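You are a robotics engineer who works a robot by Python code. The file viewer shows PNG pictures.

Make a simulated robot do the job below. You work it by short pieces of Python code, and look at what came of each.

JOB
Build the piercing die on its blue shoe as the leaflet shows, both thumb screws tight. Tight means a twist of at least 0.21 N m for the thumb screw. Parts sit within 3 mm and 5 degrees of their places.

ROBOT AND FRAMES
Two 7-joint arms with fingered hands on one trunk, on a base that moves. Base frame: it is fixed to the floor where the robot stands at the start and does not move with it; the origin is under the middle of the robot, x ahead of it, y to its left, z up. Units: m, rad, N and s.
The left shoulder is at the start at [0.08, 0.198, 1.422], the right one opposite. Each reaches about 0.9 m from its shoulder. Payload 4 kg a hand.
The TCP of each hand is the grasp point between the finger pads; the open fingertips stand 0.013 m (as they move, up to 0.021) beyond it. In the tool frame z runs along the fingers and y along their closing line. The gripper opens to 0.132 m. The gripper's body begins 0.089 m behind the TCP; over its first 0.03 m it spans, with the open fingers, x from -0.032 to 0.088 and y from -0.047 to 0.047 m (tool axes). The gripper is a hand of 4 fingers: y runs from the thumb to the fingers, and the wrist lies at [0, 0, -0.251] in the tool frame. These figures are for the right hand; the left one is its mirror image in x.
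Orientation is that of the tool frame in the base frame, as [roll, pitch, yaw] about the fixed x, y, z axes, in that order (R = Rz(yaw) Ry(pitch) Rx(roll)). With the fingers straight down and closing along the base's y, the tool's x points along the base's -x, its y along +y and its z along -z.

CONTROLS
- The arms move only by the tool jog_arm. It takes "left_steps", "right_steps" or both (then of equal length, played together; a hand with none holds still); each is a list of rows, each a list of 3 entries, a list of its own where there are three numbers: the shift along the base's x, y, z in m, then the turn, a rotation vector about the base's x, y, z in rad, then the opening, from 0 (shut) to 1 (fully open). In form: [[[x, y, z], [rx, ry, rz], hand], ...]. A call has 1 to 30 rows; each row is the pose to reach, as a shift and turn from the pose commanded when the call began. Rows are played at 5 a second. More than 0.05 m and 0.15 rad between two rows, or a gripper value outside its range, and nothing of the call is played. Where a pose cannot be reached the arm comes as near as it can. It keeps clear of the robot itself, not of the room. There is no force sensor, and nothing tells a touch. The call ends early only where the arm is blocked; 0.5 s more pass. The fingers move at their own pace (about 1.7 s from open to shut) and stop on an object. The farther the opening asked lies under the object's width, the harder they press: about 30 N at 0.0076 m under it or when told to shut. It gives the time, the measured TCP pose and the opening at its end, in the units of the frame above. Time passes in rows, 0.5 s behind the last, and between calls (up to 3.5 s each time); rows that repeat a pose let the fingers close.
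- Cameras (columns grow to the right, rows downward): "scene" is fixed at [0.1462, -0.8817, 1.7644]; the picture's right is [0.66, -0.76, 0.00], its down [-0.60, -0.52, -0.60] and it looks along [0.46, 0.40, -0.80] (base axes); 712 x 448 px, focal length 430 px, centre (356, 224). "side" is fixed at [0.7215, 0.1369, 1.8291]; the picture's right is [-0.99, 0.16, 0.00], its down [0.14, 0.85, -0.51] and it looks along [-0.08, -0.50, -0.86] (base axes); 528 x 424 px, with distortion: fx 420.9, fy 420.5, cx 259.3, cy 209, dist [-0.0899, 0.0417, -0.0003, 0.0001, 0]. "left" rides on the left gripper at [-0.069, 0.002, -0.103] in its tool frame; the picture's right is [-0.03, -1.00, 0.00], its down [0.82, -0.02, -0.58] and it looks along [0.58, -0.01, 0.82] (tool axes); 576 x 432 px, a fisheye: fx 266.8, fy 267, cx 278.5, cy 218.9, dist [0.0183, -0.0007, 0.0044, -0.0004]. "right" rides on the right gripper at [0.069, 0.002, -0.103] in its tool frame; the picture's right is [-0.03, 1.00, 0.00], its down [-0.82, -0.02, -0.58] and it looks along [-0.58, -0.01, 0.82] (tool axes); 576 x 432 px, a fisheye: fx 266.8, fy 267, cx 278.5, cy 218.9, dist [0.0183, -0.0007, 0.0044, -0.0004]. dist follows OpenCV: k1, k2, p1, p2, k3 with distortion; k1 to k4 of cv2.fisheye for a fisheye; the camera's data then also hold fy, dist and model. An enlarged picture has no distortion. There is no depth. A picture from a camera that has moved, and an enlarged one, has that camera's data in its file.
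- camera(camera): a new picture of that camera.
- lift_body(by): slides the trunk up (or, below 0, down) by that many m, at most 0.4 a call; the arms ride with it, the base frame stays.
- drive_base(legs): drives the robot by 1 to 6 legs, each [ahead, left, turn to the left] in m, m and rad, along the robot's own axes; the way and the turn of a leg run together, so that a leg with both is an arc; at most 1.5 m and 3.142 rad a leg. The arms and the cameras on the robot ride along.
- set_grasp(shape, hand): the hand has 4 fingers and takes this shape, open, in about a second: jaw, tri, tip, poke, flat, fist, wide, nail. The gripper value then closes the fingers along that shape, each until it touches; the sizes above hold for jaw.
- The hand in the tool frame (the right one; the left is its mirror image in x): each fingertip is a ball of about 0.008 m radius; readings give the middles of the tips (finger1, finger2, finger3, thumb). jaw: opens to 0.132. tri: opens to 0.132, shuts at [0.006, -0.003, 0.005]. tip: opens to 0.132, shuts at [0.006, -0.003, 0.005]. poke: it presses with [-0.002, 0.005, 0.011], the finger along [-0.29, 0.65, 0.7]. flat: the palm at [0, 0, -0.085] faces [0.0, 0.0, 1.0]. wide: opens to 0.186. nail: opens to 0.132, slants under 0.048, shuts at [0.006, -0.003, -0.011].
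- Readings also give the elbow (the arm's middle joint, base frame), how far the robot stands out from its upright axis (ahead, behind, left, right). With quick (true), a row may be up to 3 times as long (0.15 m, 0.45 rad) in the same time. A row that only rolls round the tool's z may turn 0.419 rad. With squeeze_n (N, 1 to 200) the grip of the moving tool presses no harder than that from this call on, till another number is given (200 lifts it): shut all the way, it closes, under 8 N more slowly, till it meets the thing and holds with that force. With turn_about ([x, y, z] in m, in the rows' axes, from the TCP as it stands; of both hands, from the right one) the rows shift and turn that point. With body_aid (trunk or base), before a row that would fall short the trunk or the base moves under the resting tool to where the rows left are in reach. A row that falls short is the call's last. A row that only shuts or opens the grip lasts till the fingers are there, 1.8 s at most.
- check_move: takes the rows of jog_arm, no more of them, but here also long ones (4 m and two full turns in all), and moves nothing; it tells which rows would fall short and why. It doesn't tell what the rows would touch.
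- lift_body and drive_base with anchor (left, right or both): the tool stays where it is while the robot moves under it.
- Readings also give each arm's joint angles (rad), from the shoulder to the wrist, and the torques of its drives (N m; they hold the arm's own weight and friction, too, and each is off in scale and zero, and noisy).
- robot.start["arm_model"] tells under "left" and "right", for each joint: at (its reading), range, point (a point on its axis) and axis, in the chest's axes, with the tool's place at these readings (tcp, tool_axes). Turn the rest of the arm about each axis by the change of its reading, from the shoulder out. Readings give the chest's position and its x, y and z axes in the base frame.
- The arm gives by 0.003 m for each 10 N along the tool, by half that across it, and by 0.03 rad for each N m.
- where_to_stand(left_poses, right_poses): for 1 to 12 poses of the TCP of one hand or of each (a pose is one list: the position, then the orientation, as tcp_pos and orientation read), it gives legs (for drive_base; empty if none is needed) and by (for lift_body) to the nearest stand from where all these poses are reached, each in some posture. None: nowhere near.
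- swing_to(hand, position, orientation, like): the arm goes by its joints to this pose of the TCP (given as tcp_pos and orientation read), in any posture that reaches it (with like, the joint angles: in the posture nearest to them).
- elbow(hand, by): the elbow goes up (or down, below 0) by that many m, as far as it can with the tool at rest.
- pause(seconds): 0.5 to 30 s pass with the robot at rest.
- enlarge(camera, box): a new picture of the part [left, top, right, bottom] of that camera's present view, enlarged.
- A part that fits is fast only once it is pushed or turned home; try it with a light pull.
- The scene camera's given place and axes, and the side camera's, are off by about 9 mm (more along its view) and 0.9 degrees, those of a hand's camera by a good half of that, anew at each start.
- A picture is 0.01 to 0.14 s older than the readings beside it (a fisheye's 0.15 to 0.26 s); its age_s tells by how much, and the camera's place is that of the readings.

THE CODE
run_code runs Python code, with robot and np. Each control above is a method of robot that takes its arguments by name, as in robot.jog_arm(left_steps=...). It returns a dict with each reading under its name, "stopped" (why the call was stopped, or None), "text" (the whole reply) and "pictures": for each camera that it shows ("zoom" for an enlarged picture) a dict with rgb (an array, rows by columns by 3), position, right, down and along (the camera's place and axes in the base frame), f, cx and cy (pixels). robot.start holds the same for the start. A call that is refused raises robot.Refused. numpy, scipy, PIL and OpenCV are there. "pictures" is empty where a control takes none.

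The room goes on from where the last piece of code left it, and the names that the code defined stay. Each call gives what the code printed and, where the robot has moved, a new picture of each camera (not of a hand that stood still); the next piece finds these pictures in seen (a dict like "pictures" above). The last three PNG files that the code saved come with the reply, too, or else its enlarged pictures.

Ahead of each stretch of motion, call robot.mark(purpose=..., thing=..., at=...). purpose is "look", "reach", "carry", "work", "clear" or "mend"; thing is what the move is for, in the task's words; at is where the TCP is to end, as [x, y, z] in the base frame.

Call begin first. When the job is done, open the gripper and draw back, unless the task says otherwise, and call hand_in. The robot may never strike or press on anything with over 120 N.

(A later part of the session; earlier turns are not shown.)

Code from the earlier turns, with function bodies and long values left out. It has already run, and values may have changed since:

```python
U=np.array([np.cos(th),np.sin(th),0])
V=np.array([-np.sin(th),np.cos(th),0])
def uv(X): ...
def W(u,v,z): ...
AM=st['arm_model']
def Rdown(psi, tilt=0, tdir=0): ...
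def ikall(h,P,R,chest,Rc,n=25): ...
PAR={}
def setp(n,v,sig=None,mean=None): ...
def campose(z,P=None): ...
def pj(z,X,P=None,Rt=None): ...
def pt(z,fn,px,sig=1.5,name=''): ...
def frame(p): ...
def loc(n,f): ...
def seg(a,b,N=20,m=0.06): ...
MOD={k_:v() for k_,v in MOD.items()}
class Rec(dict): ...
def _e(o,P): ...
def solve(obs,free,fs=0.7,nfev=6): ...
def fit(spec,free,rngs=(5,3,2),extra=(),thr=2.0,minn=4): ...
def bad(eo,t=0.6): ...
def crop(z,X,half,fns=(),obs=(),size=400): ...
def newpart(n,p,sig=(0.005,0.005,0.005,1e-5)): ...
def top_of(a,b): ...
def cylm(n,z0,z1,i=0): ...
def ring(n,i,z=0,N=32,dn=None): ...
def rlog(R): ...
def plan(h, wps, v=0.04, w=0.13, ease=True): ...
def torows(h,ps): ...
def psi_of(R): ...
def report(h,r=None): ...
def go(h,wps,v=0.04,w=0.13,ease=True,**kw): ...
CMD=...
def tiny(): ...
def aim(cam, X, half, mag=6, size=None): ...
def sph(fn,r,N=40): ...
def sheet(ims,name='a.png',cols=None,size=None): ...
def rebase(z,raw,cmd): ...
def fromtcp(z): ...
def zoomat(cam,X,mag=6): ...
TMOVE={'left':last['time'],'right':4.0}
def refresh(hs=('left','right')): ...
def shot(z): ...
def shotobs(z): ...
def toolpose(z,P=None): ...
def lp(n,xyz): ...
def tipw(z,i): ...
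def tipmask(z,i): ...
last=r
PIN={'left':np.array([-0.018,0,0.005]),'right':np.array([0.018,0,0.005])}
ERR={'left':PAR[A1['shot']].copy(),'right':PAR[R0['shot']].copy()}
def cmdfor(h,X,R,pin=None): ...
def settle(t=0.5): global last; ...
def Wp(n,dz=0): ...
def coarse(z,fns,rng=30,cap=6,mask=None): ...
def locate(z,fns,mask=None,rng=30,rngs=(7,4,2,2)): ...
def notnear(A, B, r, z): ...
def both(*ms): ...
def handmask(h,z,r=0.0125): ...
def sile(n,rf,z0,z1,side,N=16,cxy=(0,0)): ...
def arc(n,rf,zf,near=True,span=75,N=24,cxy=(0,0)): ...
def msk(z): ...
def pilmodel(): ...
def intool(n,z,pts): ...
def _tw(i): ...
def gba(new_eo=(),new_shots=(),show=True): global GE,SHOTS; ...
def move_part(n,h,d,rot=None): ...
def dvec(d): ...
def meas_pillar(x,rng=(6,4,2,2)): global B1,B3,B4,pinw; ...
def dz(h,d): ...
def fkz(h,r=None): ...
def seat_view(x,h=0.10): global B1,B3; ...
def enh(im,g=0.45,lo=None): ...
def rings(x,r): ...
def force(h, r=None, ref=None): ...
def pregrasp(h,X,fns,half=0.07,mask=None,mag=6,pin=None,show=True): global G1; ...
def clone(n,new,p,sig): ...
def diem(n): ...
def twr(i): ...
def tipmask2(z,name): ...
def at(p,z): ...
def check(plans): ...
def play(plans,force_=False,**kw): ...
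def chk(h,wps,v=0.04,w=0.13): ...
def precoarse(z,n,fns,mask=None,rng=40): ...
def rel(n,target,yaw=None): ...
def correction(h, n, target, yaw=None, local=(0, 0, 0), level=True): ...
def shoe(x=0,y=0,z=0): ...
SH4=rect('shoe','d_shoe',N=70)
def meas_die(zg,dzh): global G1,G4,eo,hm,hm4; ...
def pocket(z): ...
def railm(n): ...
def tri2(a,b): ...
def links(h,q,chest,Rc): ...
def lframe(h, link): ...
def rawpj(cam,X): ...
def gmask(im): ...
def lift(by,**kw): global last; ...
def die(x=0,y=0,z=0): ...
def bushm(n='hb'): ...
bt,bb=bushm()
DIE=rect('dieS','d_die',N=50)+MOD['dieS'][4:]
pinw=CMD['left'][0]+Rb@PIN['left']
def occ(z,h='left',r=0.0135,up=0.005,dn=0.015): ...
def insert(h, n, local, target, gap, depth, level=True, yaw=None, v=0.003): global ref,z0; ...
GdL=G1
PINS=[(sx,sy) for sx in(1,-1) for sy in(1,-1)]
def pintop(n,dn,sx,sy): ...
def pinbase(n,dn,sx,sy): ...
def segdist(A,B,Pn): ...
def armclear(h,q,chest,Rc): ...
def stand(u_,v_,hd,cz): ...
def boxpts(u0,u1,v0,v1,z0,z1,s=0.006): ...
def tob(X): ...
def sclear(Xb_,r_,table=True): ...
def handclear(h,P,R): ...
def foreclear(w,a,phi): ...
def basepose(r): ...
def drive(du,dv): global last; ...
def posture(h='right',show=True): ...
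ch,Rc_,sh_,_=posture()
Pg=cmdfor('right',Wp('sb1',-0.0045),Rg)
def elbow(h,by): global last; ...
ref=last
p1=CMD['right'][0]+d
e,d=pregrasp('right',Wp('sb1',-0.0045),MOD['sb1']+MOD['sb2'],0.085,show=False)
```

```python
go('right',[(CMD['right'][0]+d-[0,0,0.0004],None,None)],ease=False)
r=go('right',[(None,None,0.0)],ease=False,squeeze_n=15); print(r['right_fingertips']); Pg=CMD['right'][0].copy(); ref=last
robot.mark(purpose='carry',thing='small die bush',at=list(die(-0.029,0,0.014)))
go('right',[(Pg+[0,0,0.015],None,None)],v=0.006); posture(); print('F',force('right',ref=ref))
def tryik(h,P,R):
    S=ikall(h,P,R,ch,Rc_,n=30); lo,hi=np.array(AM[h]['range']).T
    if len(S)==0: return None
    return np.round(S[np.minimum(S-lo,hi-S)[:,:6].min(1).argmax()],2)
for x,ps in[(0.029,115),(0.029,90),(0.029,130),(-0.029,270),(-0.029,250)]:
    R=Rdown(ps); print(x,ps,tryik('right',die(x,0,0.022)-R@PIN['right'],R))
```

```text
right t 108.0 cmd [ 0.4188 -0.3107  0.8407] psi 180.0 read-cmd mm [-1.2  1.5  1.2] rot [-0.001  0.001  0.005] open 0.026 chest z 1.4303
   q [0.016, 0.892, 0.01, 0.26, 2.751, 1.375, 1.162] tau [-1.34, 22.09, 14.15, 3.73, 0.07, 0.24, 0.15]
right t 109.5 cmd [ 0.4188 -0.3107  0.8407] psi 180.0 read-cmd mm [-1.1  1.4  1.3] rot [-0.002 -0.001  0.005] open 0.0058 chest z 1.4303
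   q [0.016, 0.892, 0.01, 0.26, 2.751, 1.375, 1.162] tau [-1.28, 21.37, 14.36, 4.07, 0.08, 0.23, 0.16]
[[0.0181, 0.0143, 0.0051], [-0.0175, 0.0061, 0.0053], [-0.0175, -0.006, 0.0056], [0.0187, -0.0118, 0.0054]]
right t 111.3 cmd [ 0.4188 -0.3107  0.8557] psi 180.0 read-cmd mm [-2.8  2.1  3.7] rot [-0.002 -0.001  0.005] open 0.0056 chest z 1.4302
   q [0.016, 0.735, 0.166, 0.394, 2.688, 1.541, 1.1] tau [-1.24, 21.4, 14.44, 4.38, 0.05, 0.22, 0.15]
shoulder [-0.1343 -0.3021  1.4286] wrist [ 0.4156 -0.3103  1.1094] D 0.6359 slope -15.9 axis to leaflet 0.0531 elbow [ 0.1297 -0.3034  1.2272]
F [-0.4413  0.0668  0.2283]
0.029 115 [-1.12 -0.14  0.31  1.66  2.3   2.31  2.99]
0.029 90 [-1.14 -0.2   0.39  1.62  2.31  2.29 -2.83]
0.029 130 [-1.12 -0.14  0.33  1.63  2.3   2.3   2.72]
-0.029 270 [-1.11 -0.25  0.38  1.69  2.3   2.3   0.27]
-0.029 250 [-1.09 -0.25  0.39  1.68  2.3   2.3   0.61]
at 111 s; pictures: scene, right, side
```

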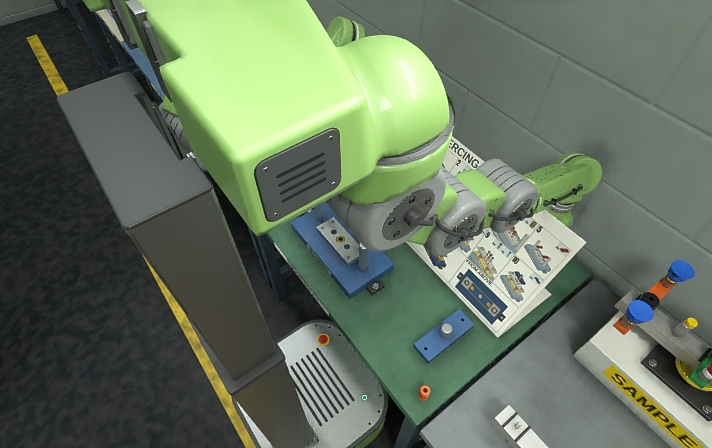

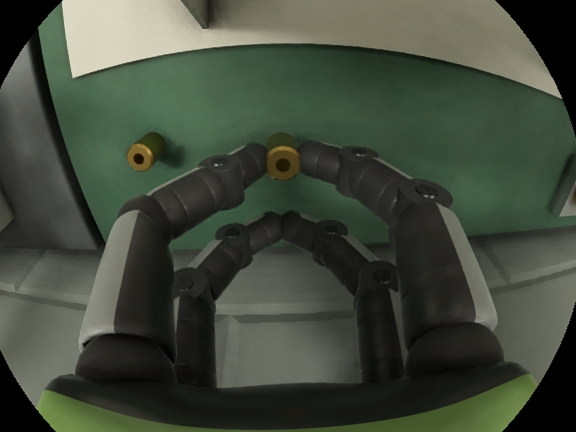

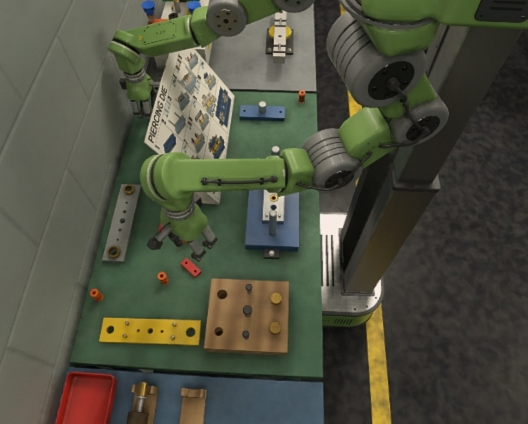

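```python
HS_=0.0289; ERR['right']=np.array([0.002,0,0,-0.0045,0.003,0.002])
def out_path(Pg,Ph,psi):
    v0=uv(Pg)[1]; s=(psi-180)/90
    return [(at(Pg,0.89),None,None,0.02),(at(Pg,1.06),None,None),(W(0.405,v0+0.01,1.127),Rdown(180,8,0),None),(W(0.27,0.5*v0-0.085,1.127),Rdown(180+15*s,25,5),None),(W(0.18,-0.15,1.04),Rdown(180+50*s,12,20),None),
      (at(Ph+0.095*U-0.03*V,0.96),Rdown(180+80*s),None),(at(Ph+0.03*U,0.925),Rdown(psi),None),(Ph+[0,0,0.014],None,None,0.025),(Ph,None,None,0.01)]
Ph=cmdfor('right',die(-HS_,0,0.017+0.006),Rdown(270))
go('right',out_path(Pg,Ph,270),v=0.045)
settle(); refresh()
G1=aim('right',die(-HS_+0.005,0,0.005),0.095); G3=aim('side',die(-HS_,0,0.01),0.05); G4=aim('left',die(-0.01,0,0.01),0.09); G5=aim('scene',die(-HS_,0,0.01),0.05)
sheet([crop(g,die(-HS_,0,0.012),0.05,MOD['dieS'],size=450) for g in(G1,G3,G4,G5)],'a.png',4,450)
```

```text
right t 117.4 cmd [ 0.0098 -0.0183  0.8926] psi 270.0 read-cmd mm [-2.   1.8  5.4] rot [-0.003 -0.001  0.008] open 0.0055 chest z 1.433
   q [-1.103, -0.611, 1.066, 1.197, 2.463, 2.03, 0.419] tau [-1.0, 6.57, 12.61, 4.61, 0.1, 0.14, 0.12]
at 118 s; pictures: scene, right, side, a.png
```

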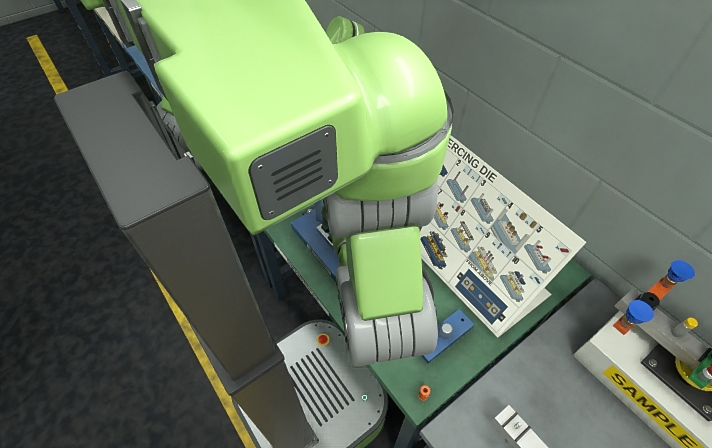

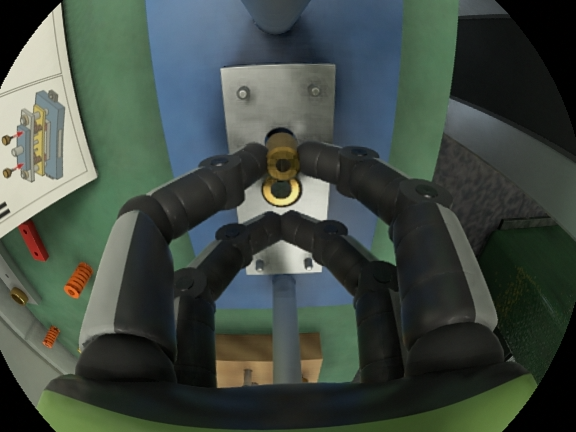

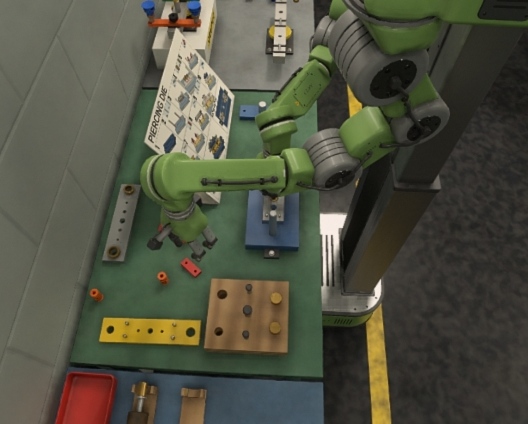

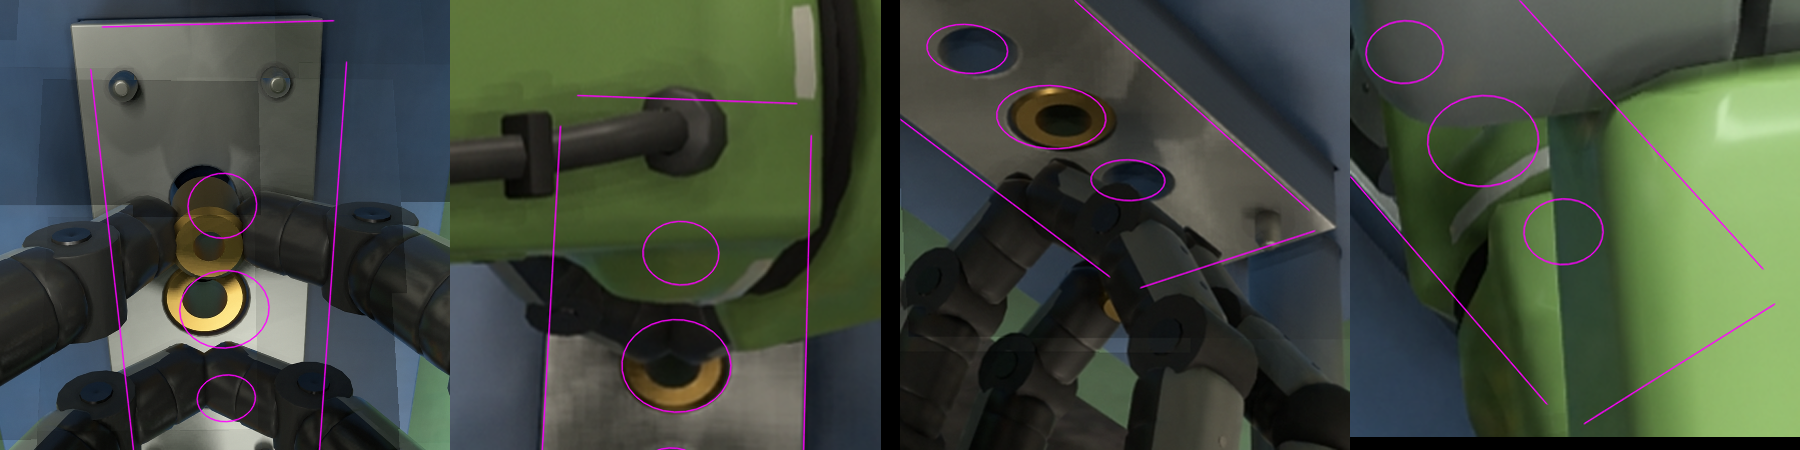

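```python
Gpre=e[0]['z']
eo,sd=fit([(Gpre,MOD['sb1']+MOD['sb2'])],[Gpre['shot'],'d_sb'],(4,3,2)); print(PAR['d_sb'],PAR[Gpre['shot']],bad(eo))
def toolprior(n,z,local,want,sig):
    def f(P):
        p,R=toolpose(z,P); o,Rn=frame(P[n]); return (o+Rn@np.array(local,float)-p)@R-np.array(want)
    return dict(z=None,fn=f,sig=np.array(sig),fs=1,name='tool')
def meas_bush(x,others=()):
    global G1,pinw,eo
    h='right'; pinw=CMD[h][0]+ERR[h][3:]+CMD[h][1]@PIN[h]
    e1=locate(G1,DIE[:4]+SH4+[pintop('dieS','d_pin',sx,sy) for sx,sy in PINS]+[DIE[4]],occ(G1,h,0.010),rng=70,rngs=(14,8,4,2)); ERR[h]=PAR[G1['shot']].copy()
    p,R=toolpose(G1); setp('hb',list(uv(p+R@[0.018,0,0.0007]))+[0,0,0],[0.003,0.003,0.003,1e-5,0.05,0.05]); setp('d_hb',PAR['d_sb'].copy(),[0.0001,0.00003,0.00005,0.0003])
    precoarse(G1,'hb',bt); tp=[toolprior('hb',G1,(0,0,0),(0.018,0,0.0007),(0.0006,0.002,0.0006))]
    eo,sd=fit([(G1,bt)],['hb'],(8,4),extra=tp)
    eo,sd=fit([(G1,bt+bb)]+list(others),['hb','d_hb'],(8,4,2,2),extra=tp); rel('hb',die(x)); print(PAR['d_hb'],bad(eo),intool('hb',G1,[[0,0,0]]))
    o,R=frame(PAR['hb']); print('lower end',(uv(o+R@[0,0,-PAR['d_hb'][3]])-uv(die(x)))*1000)
meas_bush(-HS_)
e4=locate(G4,DIE,handmask('right',G4),rng=20)
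sheet([crop(g,die(-HS_,0,0.012),0.025,DIE+bt+bb,eo,600) for g in(G1,G4)],'a.png',2,600)
```

```text
[0.008  0.0032 0.0068 0.0218] [-0.0034  0.0016  0.0014 -0.0036  0.0008  0.0027] []
locate ('right', 117.4) [ 0.2  0.5  5.9 -4.4  2.9  4.5] sd [0.5 0.6 0.3 0.  0.  0.1] n 222 med 0.32 coarse [ -7 -13]
hb - target mm [-0.87  0.74 30.43] tilt [-0.016  -0.0093]
[0.008  0.0032 0.0068 0.0219] [] [[0.0171 0.0011 0.0001]]
lower end [-0.6704  0.388   8.5221]
locate ('left', 97.6) [ 0.1  3.7  1.  -3.7  4.7  0.9] sd [1.3 2.1 1.6 0.5 0.4 0.8] n 204 med 0.15 coarse [9 2]
at 118 s; pictures: a.png
```

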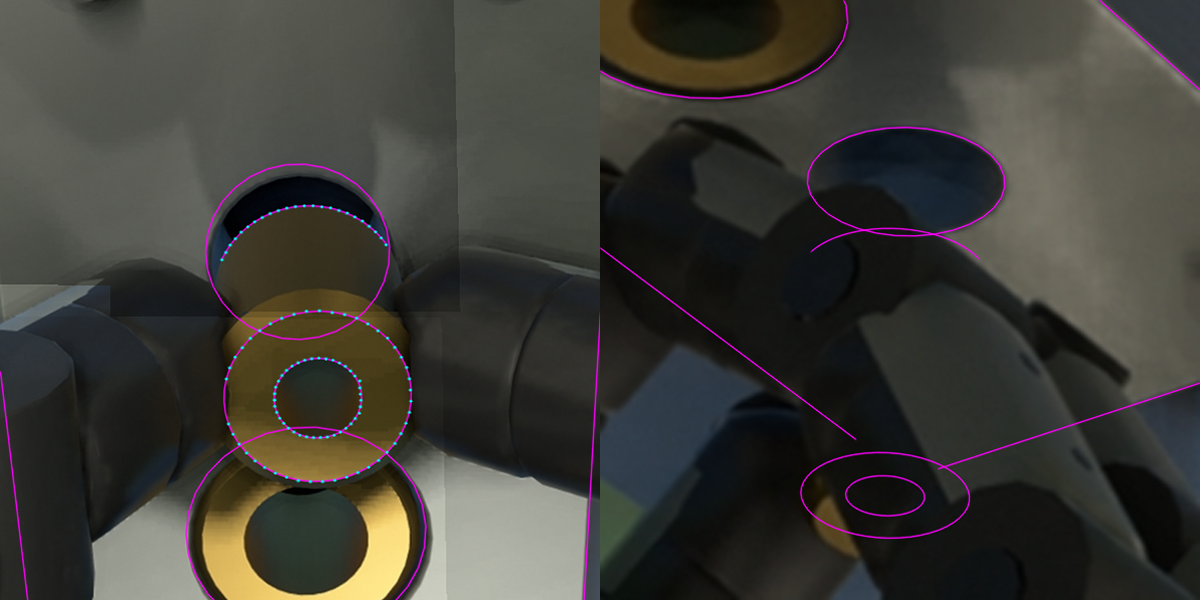

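```python
PT=[pintop('dieS','d_pin',sx,sy) for sx,sy in PINS]
a=crop(G1,die(-0.04,0,0),0.04,DIE+PT,size=700); b=enh(crop(G1,die(-HS_,0,0.0),0.014,size=700),0.7)
sheet([a,b],'a.png',2,700); print(PAR['d_die'],PAR['dieS'],PAR['shoe'])
```

```text
[0.1396 0.0556 0.029  0.0117 0.0083] [ 0.0046 -0.0054  0.8665  1.5757] [ 0.0054 -0.0052  0.8505  1.5782]
at 118 s; pictures: a.png
```

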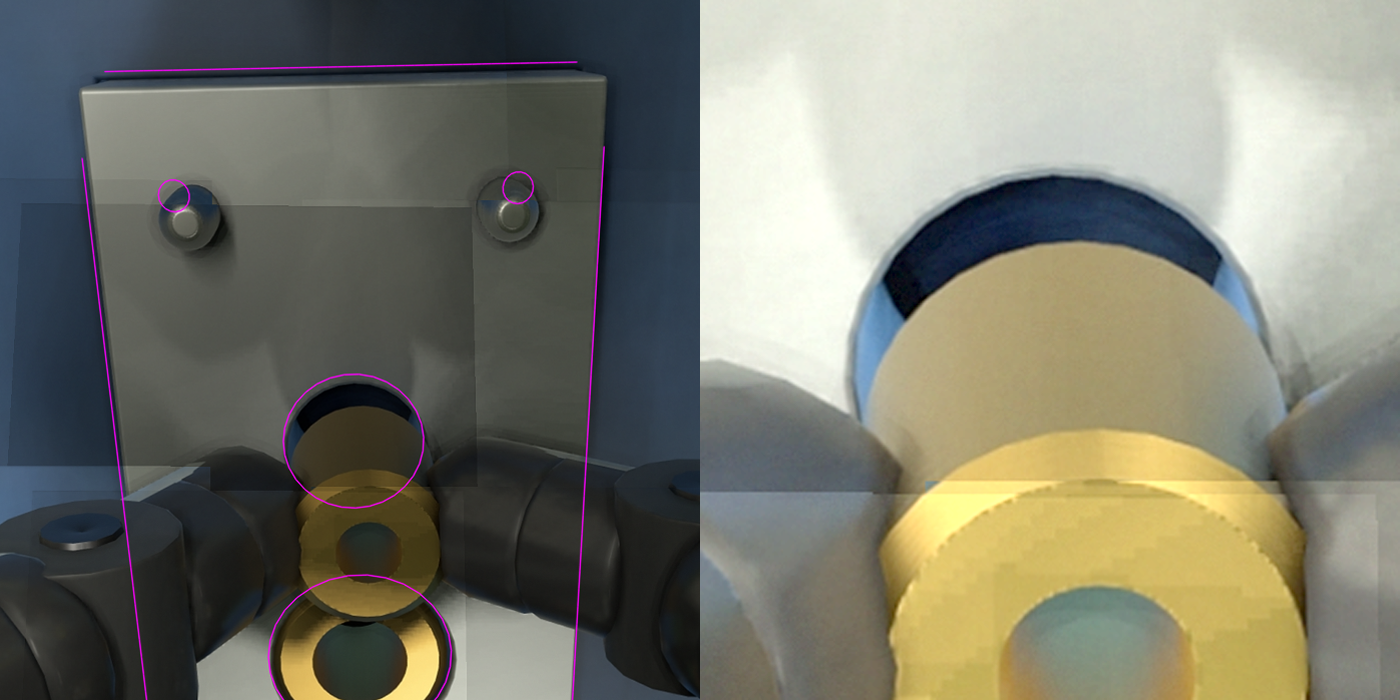

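```python
setp('d_pin',[0.0569,0.0169,0.0075,0.00145,0.003],[0.002,0.002,0.002,0.0003,0.0005])
setp('bigS',list(uv(die())) +[0],[0.0004,0.0004,0.0003,1e-5]); setp('d_bigS',[0.0115,0.0062,0.0103],0.0002); BIG=[ring('bigS',1),ring('bigS',2,N=48)]
po=[pt(GdL,lp('dieS',lambda P,sx=sx,sy=sy:[sx*P['d_pin'][0],sy*P['d_pin'][1],P['d_pin'][2]]),pj(GdL,die(0.0585*sx,0.017*sy,0.004))+(np.array(px)-150)/300*2*int(0.012*GdL['f']/((die(0.0585*sx,0.017*sy,0.004)-campose(GdL)[1])@campose(GdL)[0][:,2])),2) for (sx,sy),px in zip(PINS,[(149,166),(161,168),(150,175),(161,178)])]
solve(po,['d_pin']); print(PAR['d_pin'])
hmL=handmask('left',GdL) if False else None
eP,sd=fit([(GdL,PT[:2]+BIG)],['d_pin','bigS','d_bigS'],(5,3,2),extra=po[2:]); print(PAR['d_pin'],PAR['bigS'],PAR['d_bigS'],bad(eP))
s=2*int(0.04*G1['f']/((die(-0.04)-campose(G1)[1])@campose(G1)[0][:,2]))/700; c0=pj(G1,die(-0.04))-350*s
po=[pt(G1,lp('dieS',lambda P,sy=sy:[-P['d_pin'][0],sy*P['d_pin'][1],P['d_pin'][2]]),c0+np.array(px)*s,1) for sy,px in((-1,(185,222)),(1,(512,214)))]+[pt(G1,lp('bigS',[0,0,0]),c0+np.array((360,660))*s,2)]
solve(po,[G1['shot']]); print([o['e'] for o in po])
DF=DIE[:4]+DIE[5:]+PT+BIG
m=both(handmask('right',G1),notnear(pinw+[0,0,0.004],pinw-[0,0,0.013],0.0092,G1))
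e1,sd=fit([(G1,DF+SH4,m)],[G1['shot']],(5,3,2)); print(PAR[G1['shot']],bad(e1)); ERR['right']=PAR[G1['shot']].copy()
def fit_bush(x,others=()):
    global eo
    p,R=toolpose(G1); setp('hb',list(uv(p+R@[0.018,0,0.0007]))+[0,0,0],[0.003,0.003,0.003,1e-5,0.05,0.05]); setp('d_hb',PAR['d_sb'].copy(),[0.0001,0.00003,0.00005,0.0003])
    precoarse(G1,'hb',bt); tp=[toolprior('hb',G1,(0,0,0),(0.018,0,0.0007),(0.0006,0.002,0.0006))]
    eo,sd=fit([(G1,bt)],['hb'],(8,4),extra=tp)
    eo,sd=fit([(G1,bt+bb)]+list(others),['hb','d_hb'],(8,4,2,2),extra=tp); rel('hb',die(x)); print(PAR['d_hb'],bad(eo),intool('hb',G1,[[0,0,0]]))
    o,R=frame(PAR['hb']); print('lower end',(uv(o+R@[0,0,-PAR['d_hb'][3]])-uv(die(x)))*1000)
fit_bush(-HS_)
sheet([crop(G1,die(-0.035,0,0),0.04,DF+bt+bb,e1+eo,size=700),crop(G4,die(-HS_,0,0.012),0.025,DIE+bt+bb,eo,600)],'a.png',2,700)
```

```text
[0.0571 0.0169 0.0082 0.0014 0.003 ]
[0.0571 0.017  0.0081 0.0014 0.003 ] [ 0.0052 -0.0055  0.8666 -0.    ] [0.0115 0.0062 0.0103] []
[array([-0.3606,  0.8934]), array([ 0.6833, -0.9359]), array([-1.6726,  0.2269])]
[-0.0027 -0.0051  0.0038 -0.0045  0.0011  0.0063] [('right1', 0.8), ('right5', 1.5), ('right6', 1.6), ('right9', 0.7), ('right10', 1.0), ('right11', 0.8), ('right12', 0.6), ('right13', 1.0), ('right14', 1.6)]
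hb - target mm [-0.63 -1.04 32.28] tilt [-0.0172 -0.015 ]
[0.008  0.0032 0.0068 0.0219] [] [[0.0172 0.0011 0.0001]]
lower end [-0.3017 -1.4194 10.38  ]
at 118 s; pictures: a.png
```

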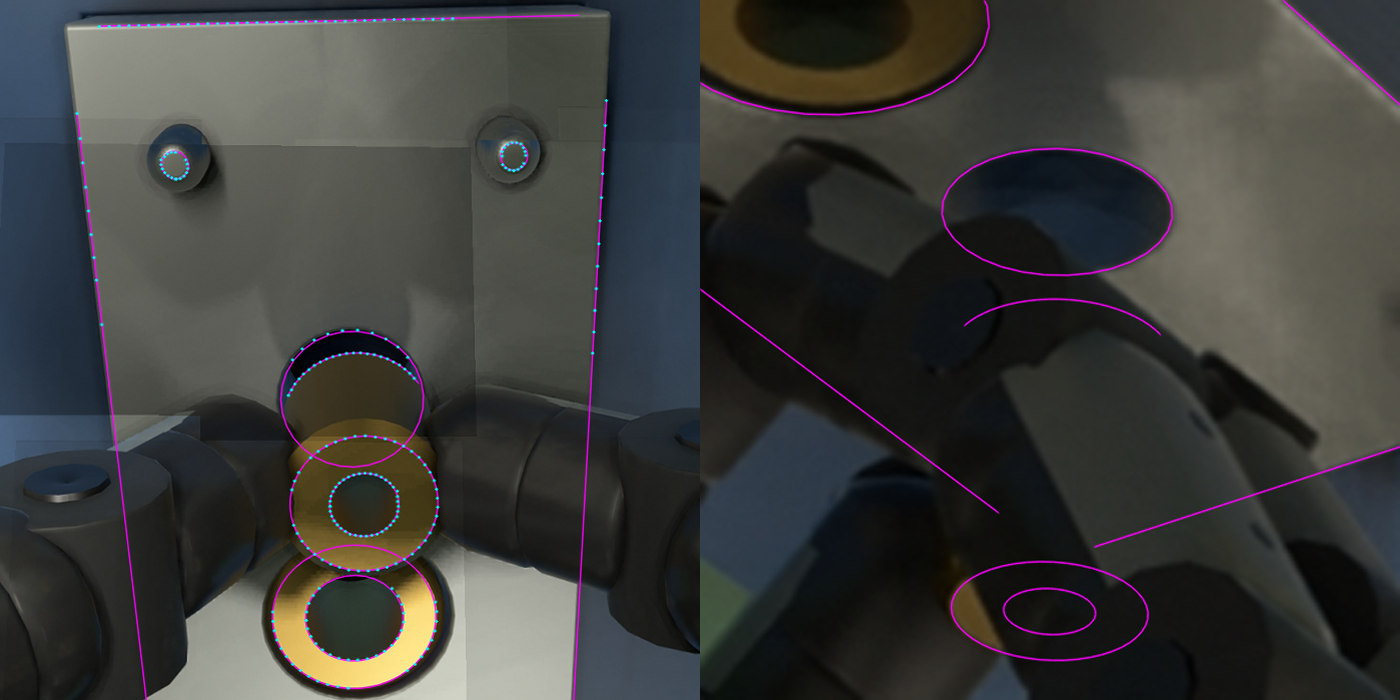

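```python
insert('right','hb',(0,0,-0.0219),die(-HS_),0.004,0.0072)
settle(); refresh(['right']); Gx=aim('right',die(-HS_,0,0.01),0.03); sheet([Gx],'a.png',1,400)
```

```text
right t 119.9 cmd [ 0.0104 -0.0173  0.8753] psi 270.0 read-cmd mm [-2.8  1.9  4.8] rot [-0.006  0.002  0.01 ] open 0.0055 chest z 1.4331
   q [-1.089, -0.581, 1.012, 1.182, 2.517, 1.965, 0.44] tau [-2.21, 7.24, 12.01, 4.4, 0.22, 0.15, 0.21]
fk moved [  0.5   1.6 -17.3] cmd dz -17.3 F [ 0.7 -3.   3.6]
at 120 s; pictures: scene, right, side, a.png
```

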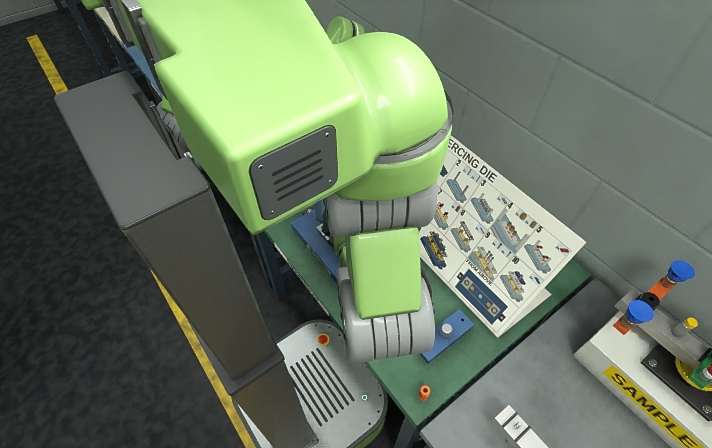

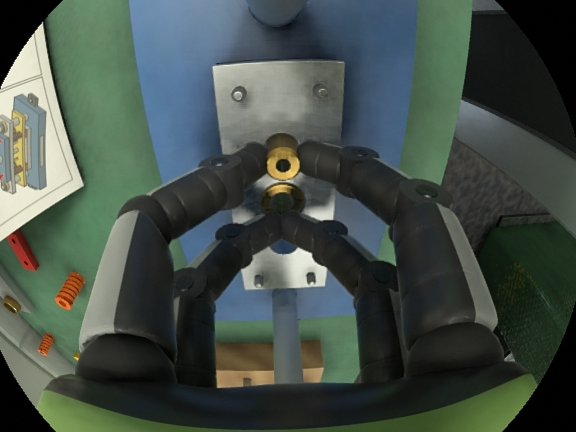

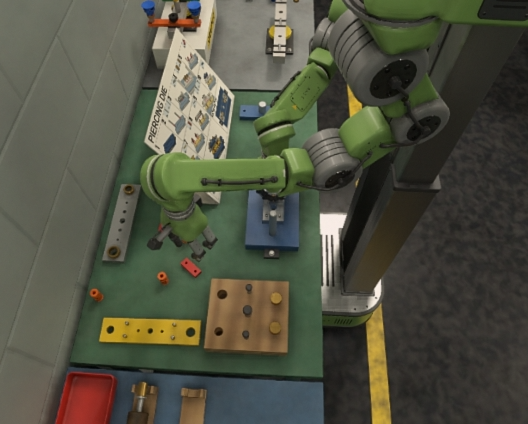

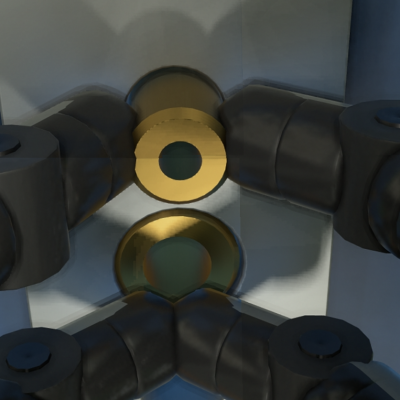

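```python
robot.mark(purpose='clear',thing='small die bush',at=list(dz('right',0.04)))
go('right',[(None,None,0.027)],ease=False)
refresh(['right']); Gx=aim('right',die(-HS_,0,0.0),0.03)
ERR['right']=np.array([-0.003,0.001,0.001,-0.0038,0.001,0.0023]); Rg=Rdown(195); Pg=cmdfor('right',Wp('sb2',-0.005),Rg); c=CMD['right'][0]
w=Wp('sb2',-0.005)-Rg@PIN['right']+[0,0,0.251]; print('D',np.linalg.norm(w-W(-0.1358,-0.3025,1.4300)))
robot.mark(purpose='reach',thing='small die bush',at=list(Pg))
wr=[(c+[0,0,0.035]+0.01*U,None,None,0.025),(c+[0,0,0.075]+0.09*U-0.03*V,Rdown(260),None),(W(0.18,-0.16,1.04),Rdown(232,12,20),None),(W(0.27,-0.27,1.12),Rdown(205,25,5),None),(W(0.405,-0.365,1.122),Rdown(195,8,0),None),(at(Pg,1.06),Rg,None),(Pg+[0,0,0.10],None,None)]
go('right',wr,v=0.045); posture(); sheet([Gx],'a.png',1,400)
```

```text
right t 121.9 cmd [ 0.0104 -0.0173  0.8753] psi 270.0 read-cmd mm [-1.   3.7  5.2] rot [-0.006  0.002  0.01 ] open 0.0314 chest z 1.433
   q [-1.087, -0.578, 1.011, 1.18, 2.519, 1.963, 0.438] tau [-1.21, 6.92, 12.13, 4.49, 0.14, 0.12, 0.21]
D 0.6479424647443662
right t 127.2 cmd [ 0.4168 -0.3788  0.9405] psi 195.0 read-cmd mm [-3.7  4.   2.5] rot [0.001 0.002 0.002] open 0.0282 chest z 1.4335
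   q [0.138, 0.522, 0.524, 0.513, 2.534, 1.897, 0.56] tau [-1.77, 20.9, 15.31, 4.2, 0.13, 0.13, 0.21]
shoulder [-0.1326 -0.3038  1.4332] wrist [ 0.4137 -0.379   1.1942] D 0.6010 slope -0.8 axis to leaflet 0.1101 elbow [ 0.1076 -0.3302  1.2356]
at 127 s; pictures: scene, right, side, a.png
```

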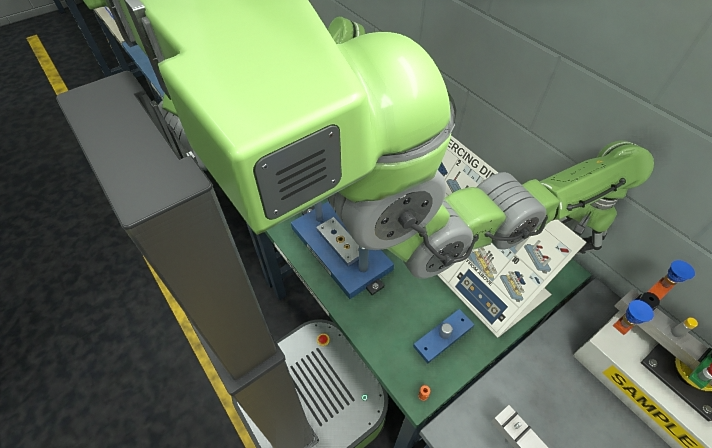

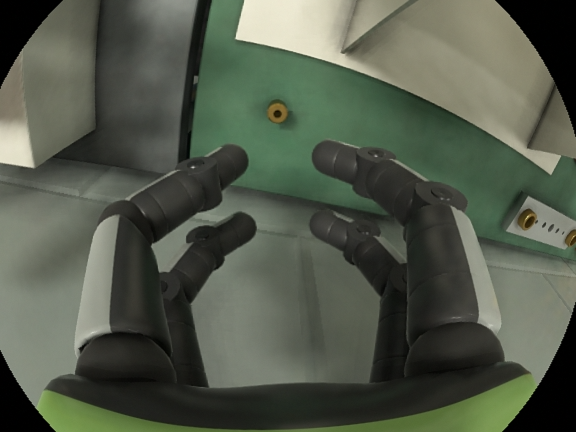

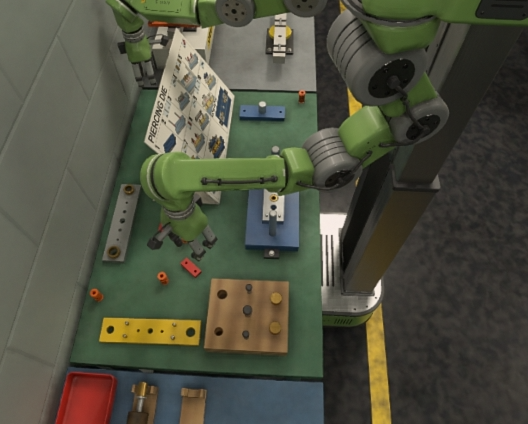

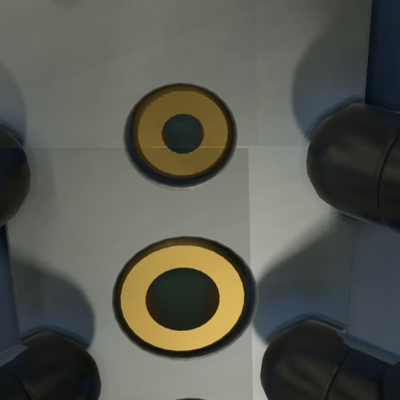

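```python
lift(-0.008); elbow('right',0.06)
go('right',[(Pg+[0,0,0.02],None,None)],v=0.02); posture()
setp('lbase',[0.346,-0.2,0.8235,np.pi/2],[0.003,1e-5,1e-5,0.01]); LB=[loc('lbase',lambda P:seg([-0.22,0,0],[-0.02,0,0],60))]
eb,sd=fit([(Gpre,LB)],['lbase'],(30,8,3,2)); print(PAR['lbase'],bad(eb))
e,d=pregrasp('right',Wp('sb2',-0.005),MOD['sb2']+LB,0.075)
```

```text
left t 128.0 cmd [0.183 0.201 0.997] psi 235.0 read-cmd mm [-3.1  4.2 -0.4] rot [-0.001  0.005  0.001] open 0.0317 chest z 1.4244
   q [0.337, -0.62, 1.286, 1.257, 2.161, 2.494, -1.927] tau [2.47, 3.49, 11.09, 6.05, -0.16, 0.0, 0.03]
right t 128.0 cmd [ 0.4168 -0.3788  0.9325] psi 195.0 read-cmd mm [-3.6  3.5  2.8] rot [0.001 0.002 0.002] open 0.0282 chest z 1.4244
   q [0.138, 0.524, 0.539, 0.496, 2.536, 1.892, 0.562] tau [-1.46, 19.94, 15.46, 4.53, 0.07, 0.12, 0.2]
right t 128.8 cmd [ 0.4168 -0.3788  0.9325] psi 195.0 read-cmd mm [-4.   3.5  2.7] rot [0.002 0.001 0.002] open 0.0282 chest z 1.4245
   q [0.138, 0.524, 0.538, 0.494, 2.538, 1.89, 0.562] tau [-1.21, 20.08, 15.66, 4.45, 0.06, 0.2, 0.16]
None []
shoulder [-0.1343 -0.3037  1.4232] wrist [ 0.4131 -0.379   1.1862] D 0.6012 slope -0.9 axis to leaflet 0.1024 elbow [ 0.1108 -0.3352  1.2277]
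right t 130.2 cmd [ 0.4168 -0.3788  0.8605] psi 195.0 read-cmd mm [-4.4  4.2  1.7] rot [0.002 0.002 0.002] open 0.0282 chest z 1.4245
   q [0.14, 0.719, 0.201, 0.403, 2.676, 1.578, 0.702] tau [-1.35, 20.84, 14.63, 4.36, 0.08, 0.28, 0.14]
shoulder [-0.1339 -0.3024  1.4242] wrist [ 0.4133 -0.3789  1.1142] D 0.6336 slope -14.3 axis to leaflet 0.0546 elbow [ 0.1273 -0.3375  1.2265]
[ 0.3482 -0.2     0.8235  1.5575] []
locate ('right', 130.2) [-0.6  2.2 -0.3 -5.8  1.9  3. ] sd [2.  2.5 0.7 0.1 0.1 0.2] n 122 med 0.15 coarse [-13  21]
target - pinch (tool) mm [-2.  -1.  20.7]
at 131 s; pictures: scene, right, left, side, a.png
```

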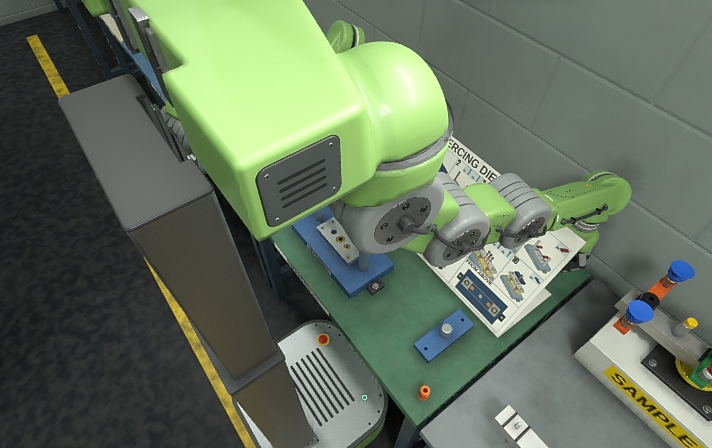

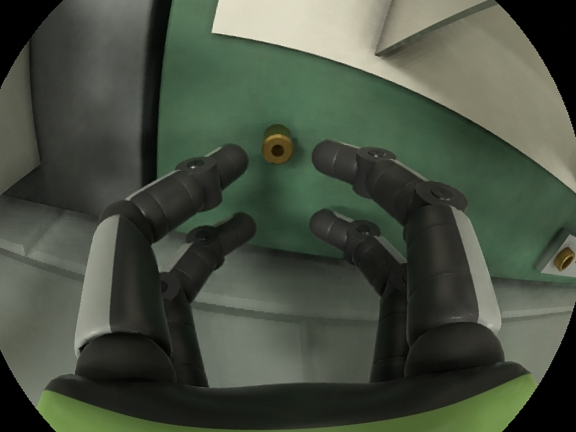

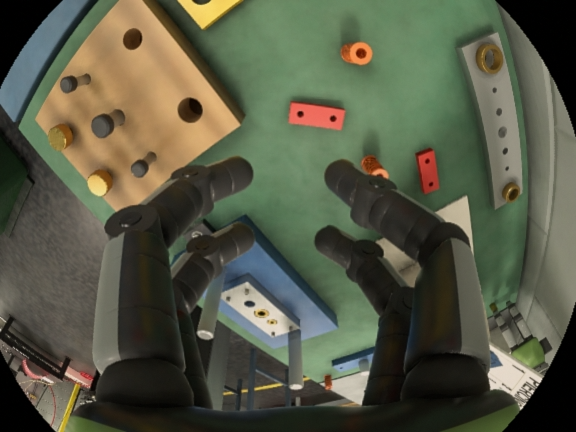

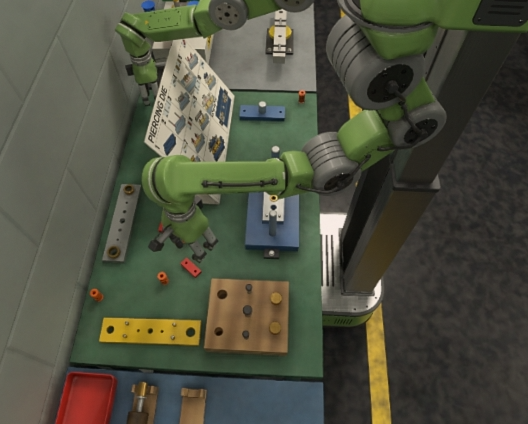

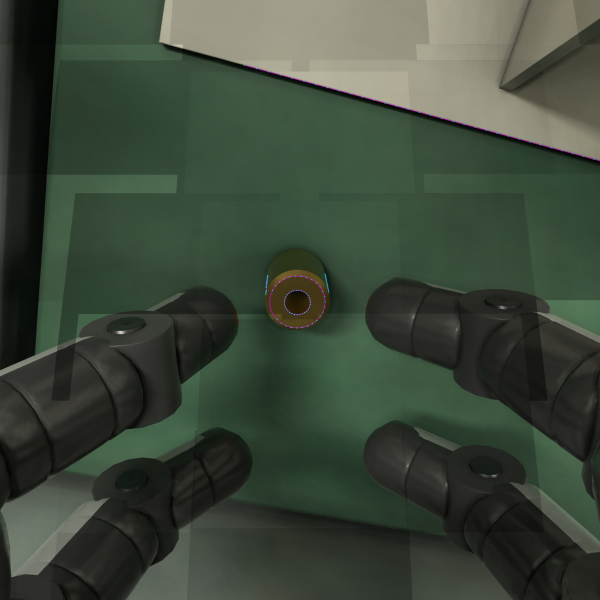

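```python
elbow('right',0.025); print(last['text'].split('\n')[-3:])
```

```text
right t 131.4 cmd [ 0.4168 -0.3788  0.8605] psi 195.0 read-cmd mm [-4.4  4.3  1.7] rot [0.002 0.001 0.002] open 0.0282 chest z 1.4281
   q [0.138, 0.73, 0.199, 0.372, 2.688, 1.55, 0.712] tau [-1.34, 20.71, 14.78, 4.2, 0.03, 0.28, 0.13]
None []
shoulder [-0.1357 -0.3033  1.4286] wrist [ 0.4112 -0.3786  1.1149] D 0.6350 slope -15.5 axis to leaflet 0.0569 elbow [ 0.1302 -0.3365  1.2304]
['stands out: [0.689, 0.275, 0.392, 0.341]', 'chest position: [0.3613, -0.4973, 1.4281]', 'chest axes: [[0.9774, -0.2115, -0.0024], [0.2115, 0.9774, 0.0], [0.0024, -0.0005, 1.0]]']
at 131 s; pictures: scene, side
```

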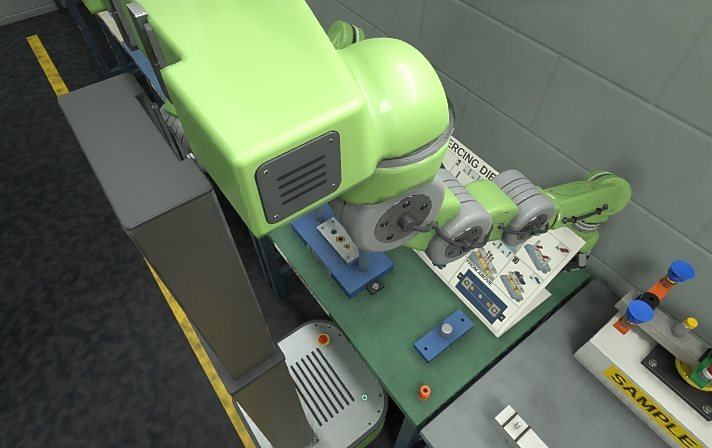

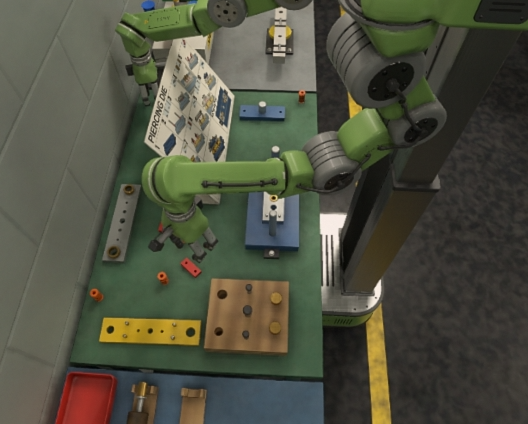

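```python
ref=last; p1=CMD['right'][0]+d
go('right',[(p1+[0,0,0.009],None,None)],v=0.006); c_=posture()[3]; F=force('right',ref=ref); print('F',F)
if c_>0.048 and abs(F[2])<5:
    go('right',[(p1,None,None)],v=0.005); posture(); print('F',force('right',ref=ref))
    e,d=pregrasp('right',Wp('sb2',-0.005),MOD['sb2']+LB,0.075,show=False)
```

```text
right t 133.3 cmd [ 0.4189 -0.3793  0.8488] psi 195.0 read-cmd mm [-3.3  1.8  1.8] rot [0.001 0.002 0.002] open 0.0282 chest z 1.4281
   q [0.141, 0.833, 0.07, 0.33, 2.721, 1.463, 0.744] tau [-0.95, 22.36, 13.86, 4.11, 0.08, 0.15, 0.19]
shoulder [-0.1352 -0.3018  1.4277] wrist [ 0.4133 -0.379   1.1032] D 0.6420 slope -19.4 axis to leaflet 0.0528 elbow [ 0.1404 -0.3386  1.2383]
F [ 0.8956  0.4996 -1.764 ]
right t 134.2 cmd [ 0.4189 -0.3793  0.8398] psi 195.0 read-cmd mm [-4.5  3.1  1.4] rot [0.002 0.004 0.004] open 0.0282 chest z 1.4281
   q [0.14, 0.955, -0.093, 0.302, 2.752, 1.375, 0.777] tau [-1.4, 22.08, 14.24, 3.72, 0.08, 0.16, 0.2]
shoulder [-0.135  -0.302   1.4279] wrist [ 0.4132 -0.3786  1.0942] D 0.6463 slope -23.4 axis to leaflet 0.0511 elbow [ 0.1506 -0.3405  1.2491]
F [ 1.8657 -0.2732 -2.8999]
locate ('right', 134.2) [-0.2  4.3  0.3 -6.5  1.7  3.3] sd [1.9 2.3 0.6 0.  0.  0.1] n 127 med 0.12 coarse [1 7]
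target - pinch (tool) mm [-0.7  0.1  0.3]
at 135 s; pictures: scene, right, side, t.png
```

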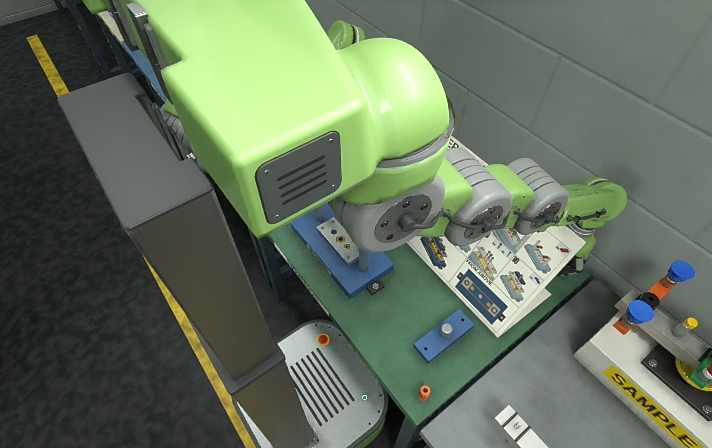

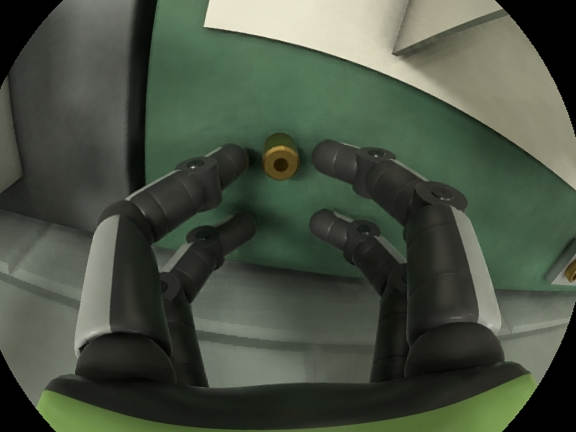

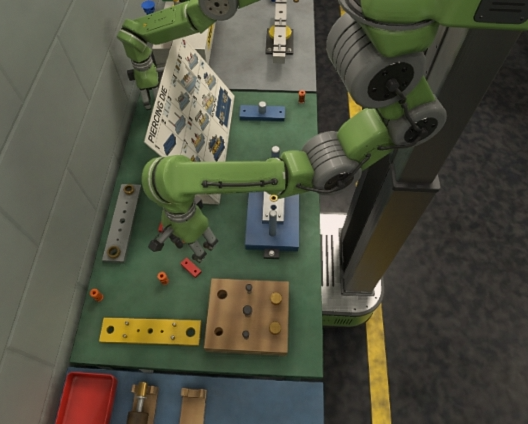

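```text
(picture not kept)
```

```python
r=go('right',[(None,None,0.0)],ease=False,squeeze_n=15); print(r['right_fingertips']); Pg=CMD['right'][0].copy()
ERR['right']=np.array([-0.002,-0.002,0.003,-0.0045,0.001,0.005]); Rq=Rdown(133); Ph=cmdfor('right',die(HS_,0,0.017+0.007),Rq)
wr=[(at(Pg,0.865),None,None,0.008),(at(Pg,0.90),None,None,0.025),(at(Pg,1.06),None,None),(W(0.405,-0.365,1.127),Rdown(190,8,0),None),(W(0.27,-0.27,1.127),Rdown(185,25,5),None),(W(0.18,-0.15,1.04),Rdown(170,12,20),None),
      (at(Ph+0.085*U-0.035*V,0.965),Rdown(145),None),(at(Ph+0.025*U-0.005*V,0.925),Rq,None),(Ph+[0,0,0.014],None,None,0.025),(Ph,None,None,0.01)]
robot.mark(purpose='carry',thing='small die bush',at=list(Ph-[0,0,0.014]))
go('right',wr,v=0.045); settle(); refresh()
G1=aim('right',die(HS_-0.005,0,0.005),0.095); G4=aim('left',die(0.01,0,0.01),0.09); G3=aim('side',die(HS_,0,0.01),0.05)
pinw=CMD['right'][0]+ERR['right'][3:]+Rq@PIN['right']
m=both(handmask('right',G1),notnear(pinw+[0,0,0.004],pinw-[0,0,0.013],0.0105,G1))
e1=locate(G1,PT+BIG+DIE[5:6]+[DIE[0],DIE[2]],m,rng=70,rngs=(10,6,3)); e1,sd=fit([(G1,DF+SH4,m)],[G1['shot']],(4,3,2)); print(PAR[G1['shot']],bad(e1)); ERR['right']=PAR[G1['shot']].copy()
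fit_bush(HS_); e4=locate(G4,DIE+BIG,handmask('right',G4),rng=20)
sheet([crop(G1,die(HS_,0,0),0.045,DF+bt+bb,e1+eo,size=600),crop(G4,die(HS_,0,0.012),0.03,DIE+bt+bb,eo,600),crop(G3,die(HS_,0,0.012),0.03,DIE+bt+bb,eo,600)],'a.png',3,600)
```

```text
right t 136.0 cmd [ 0.4189 -0.3793  0.8398] psi 195.0 read-cmd mm [-4.5  3.1  1.6] rot [0.002 0.004 0.004] open 0.0086 chest z 1.4281
   q [0.14, 0.953, -0.093, 0.302, 2.752, 1.375, 0.777] tau [-1.2, 22.0, 13.7, 3.85, 0.09, 0.17, 0.18]
[[0.0183, 0.0138, 0.0047], [-0.018, 0.0065, 0.0063], [-0.0172, -0.0089, 0.0048], [0.0175, -0.016, 0.0062]]
right t 142.5 cmd [0.0214 0.0103 0.8906] psi 133.0 read-cmd mm [-4.7  4.2  4.5] rot [0.    0.003 0.007] open 0.0076 chest z 1.4277
   q [-1.117, -0.234, 0.522, 1.504, 2.334, 2.253, 2.691] tau [-1.2, 9.82, 11.64, 4.59, 0.13, 0.17, 0.14]
locate ('right', 142.5) [-5.1 -3.7  4.  -5.   4.6  3. ] sd [1.8 2.  0.8 0.1 0.  0.1] n 78 med 0.44 coarse [-16  48]
[-0.0098 -0.0078  0.004  -0.005   0.0049  0.0031] [('right5', 0.7), ('right6', 1.0), ('right7', 1.2), ('right11', 1.1), ('right14', 0.8)]
hb - target mm [-0.82  2.37 27.05] tilt [0.0258 0.0065]
[0.008  0.0032 0.0068 0.0219] [] [[ 0.0166 -0.0005 -0.0001]]
lower end [-0.9621  2.9295  5.1763]
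locate ('left', 128.0) [ 0.9  2.9  0.7 -4.1  4.4  0.4] sd [1.3 2.1 1.8 0.6 0.4 0.8] n 187 med 0.31 coarse [11  4]
at 143 s; pictures: scene, right, side, a.png
```

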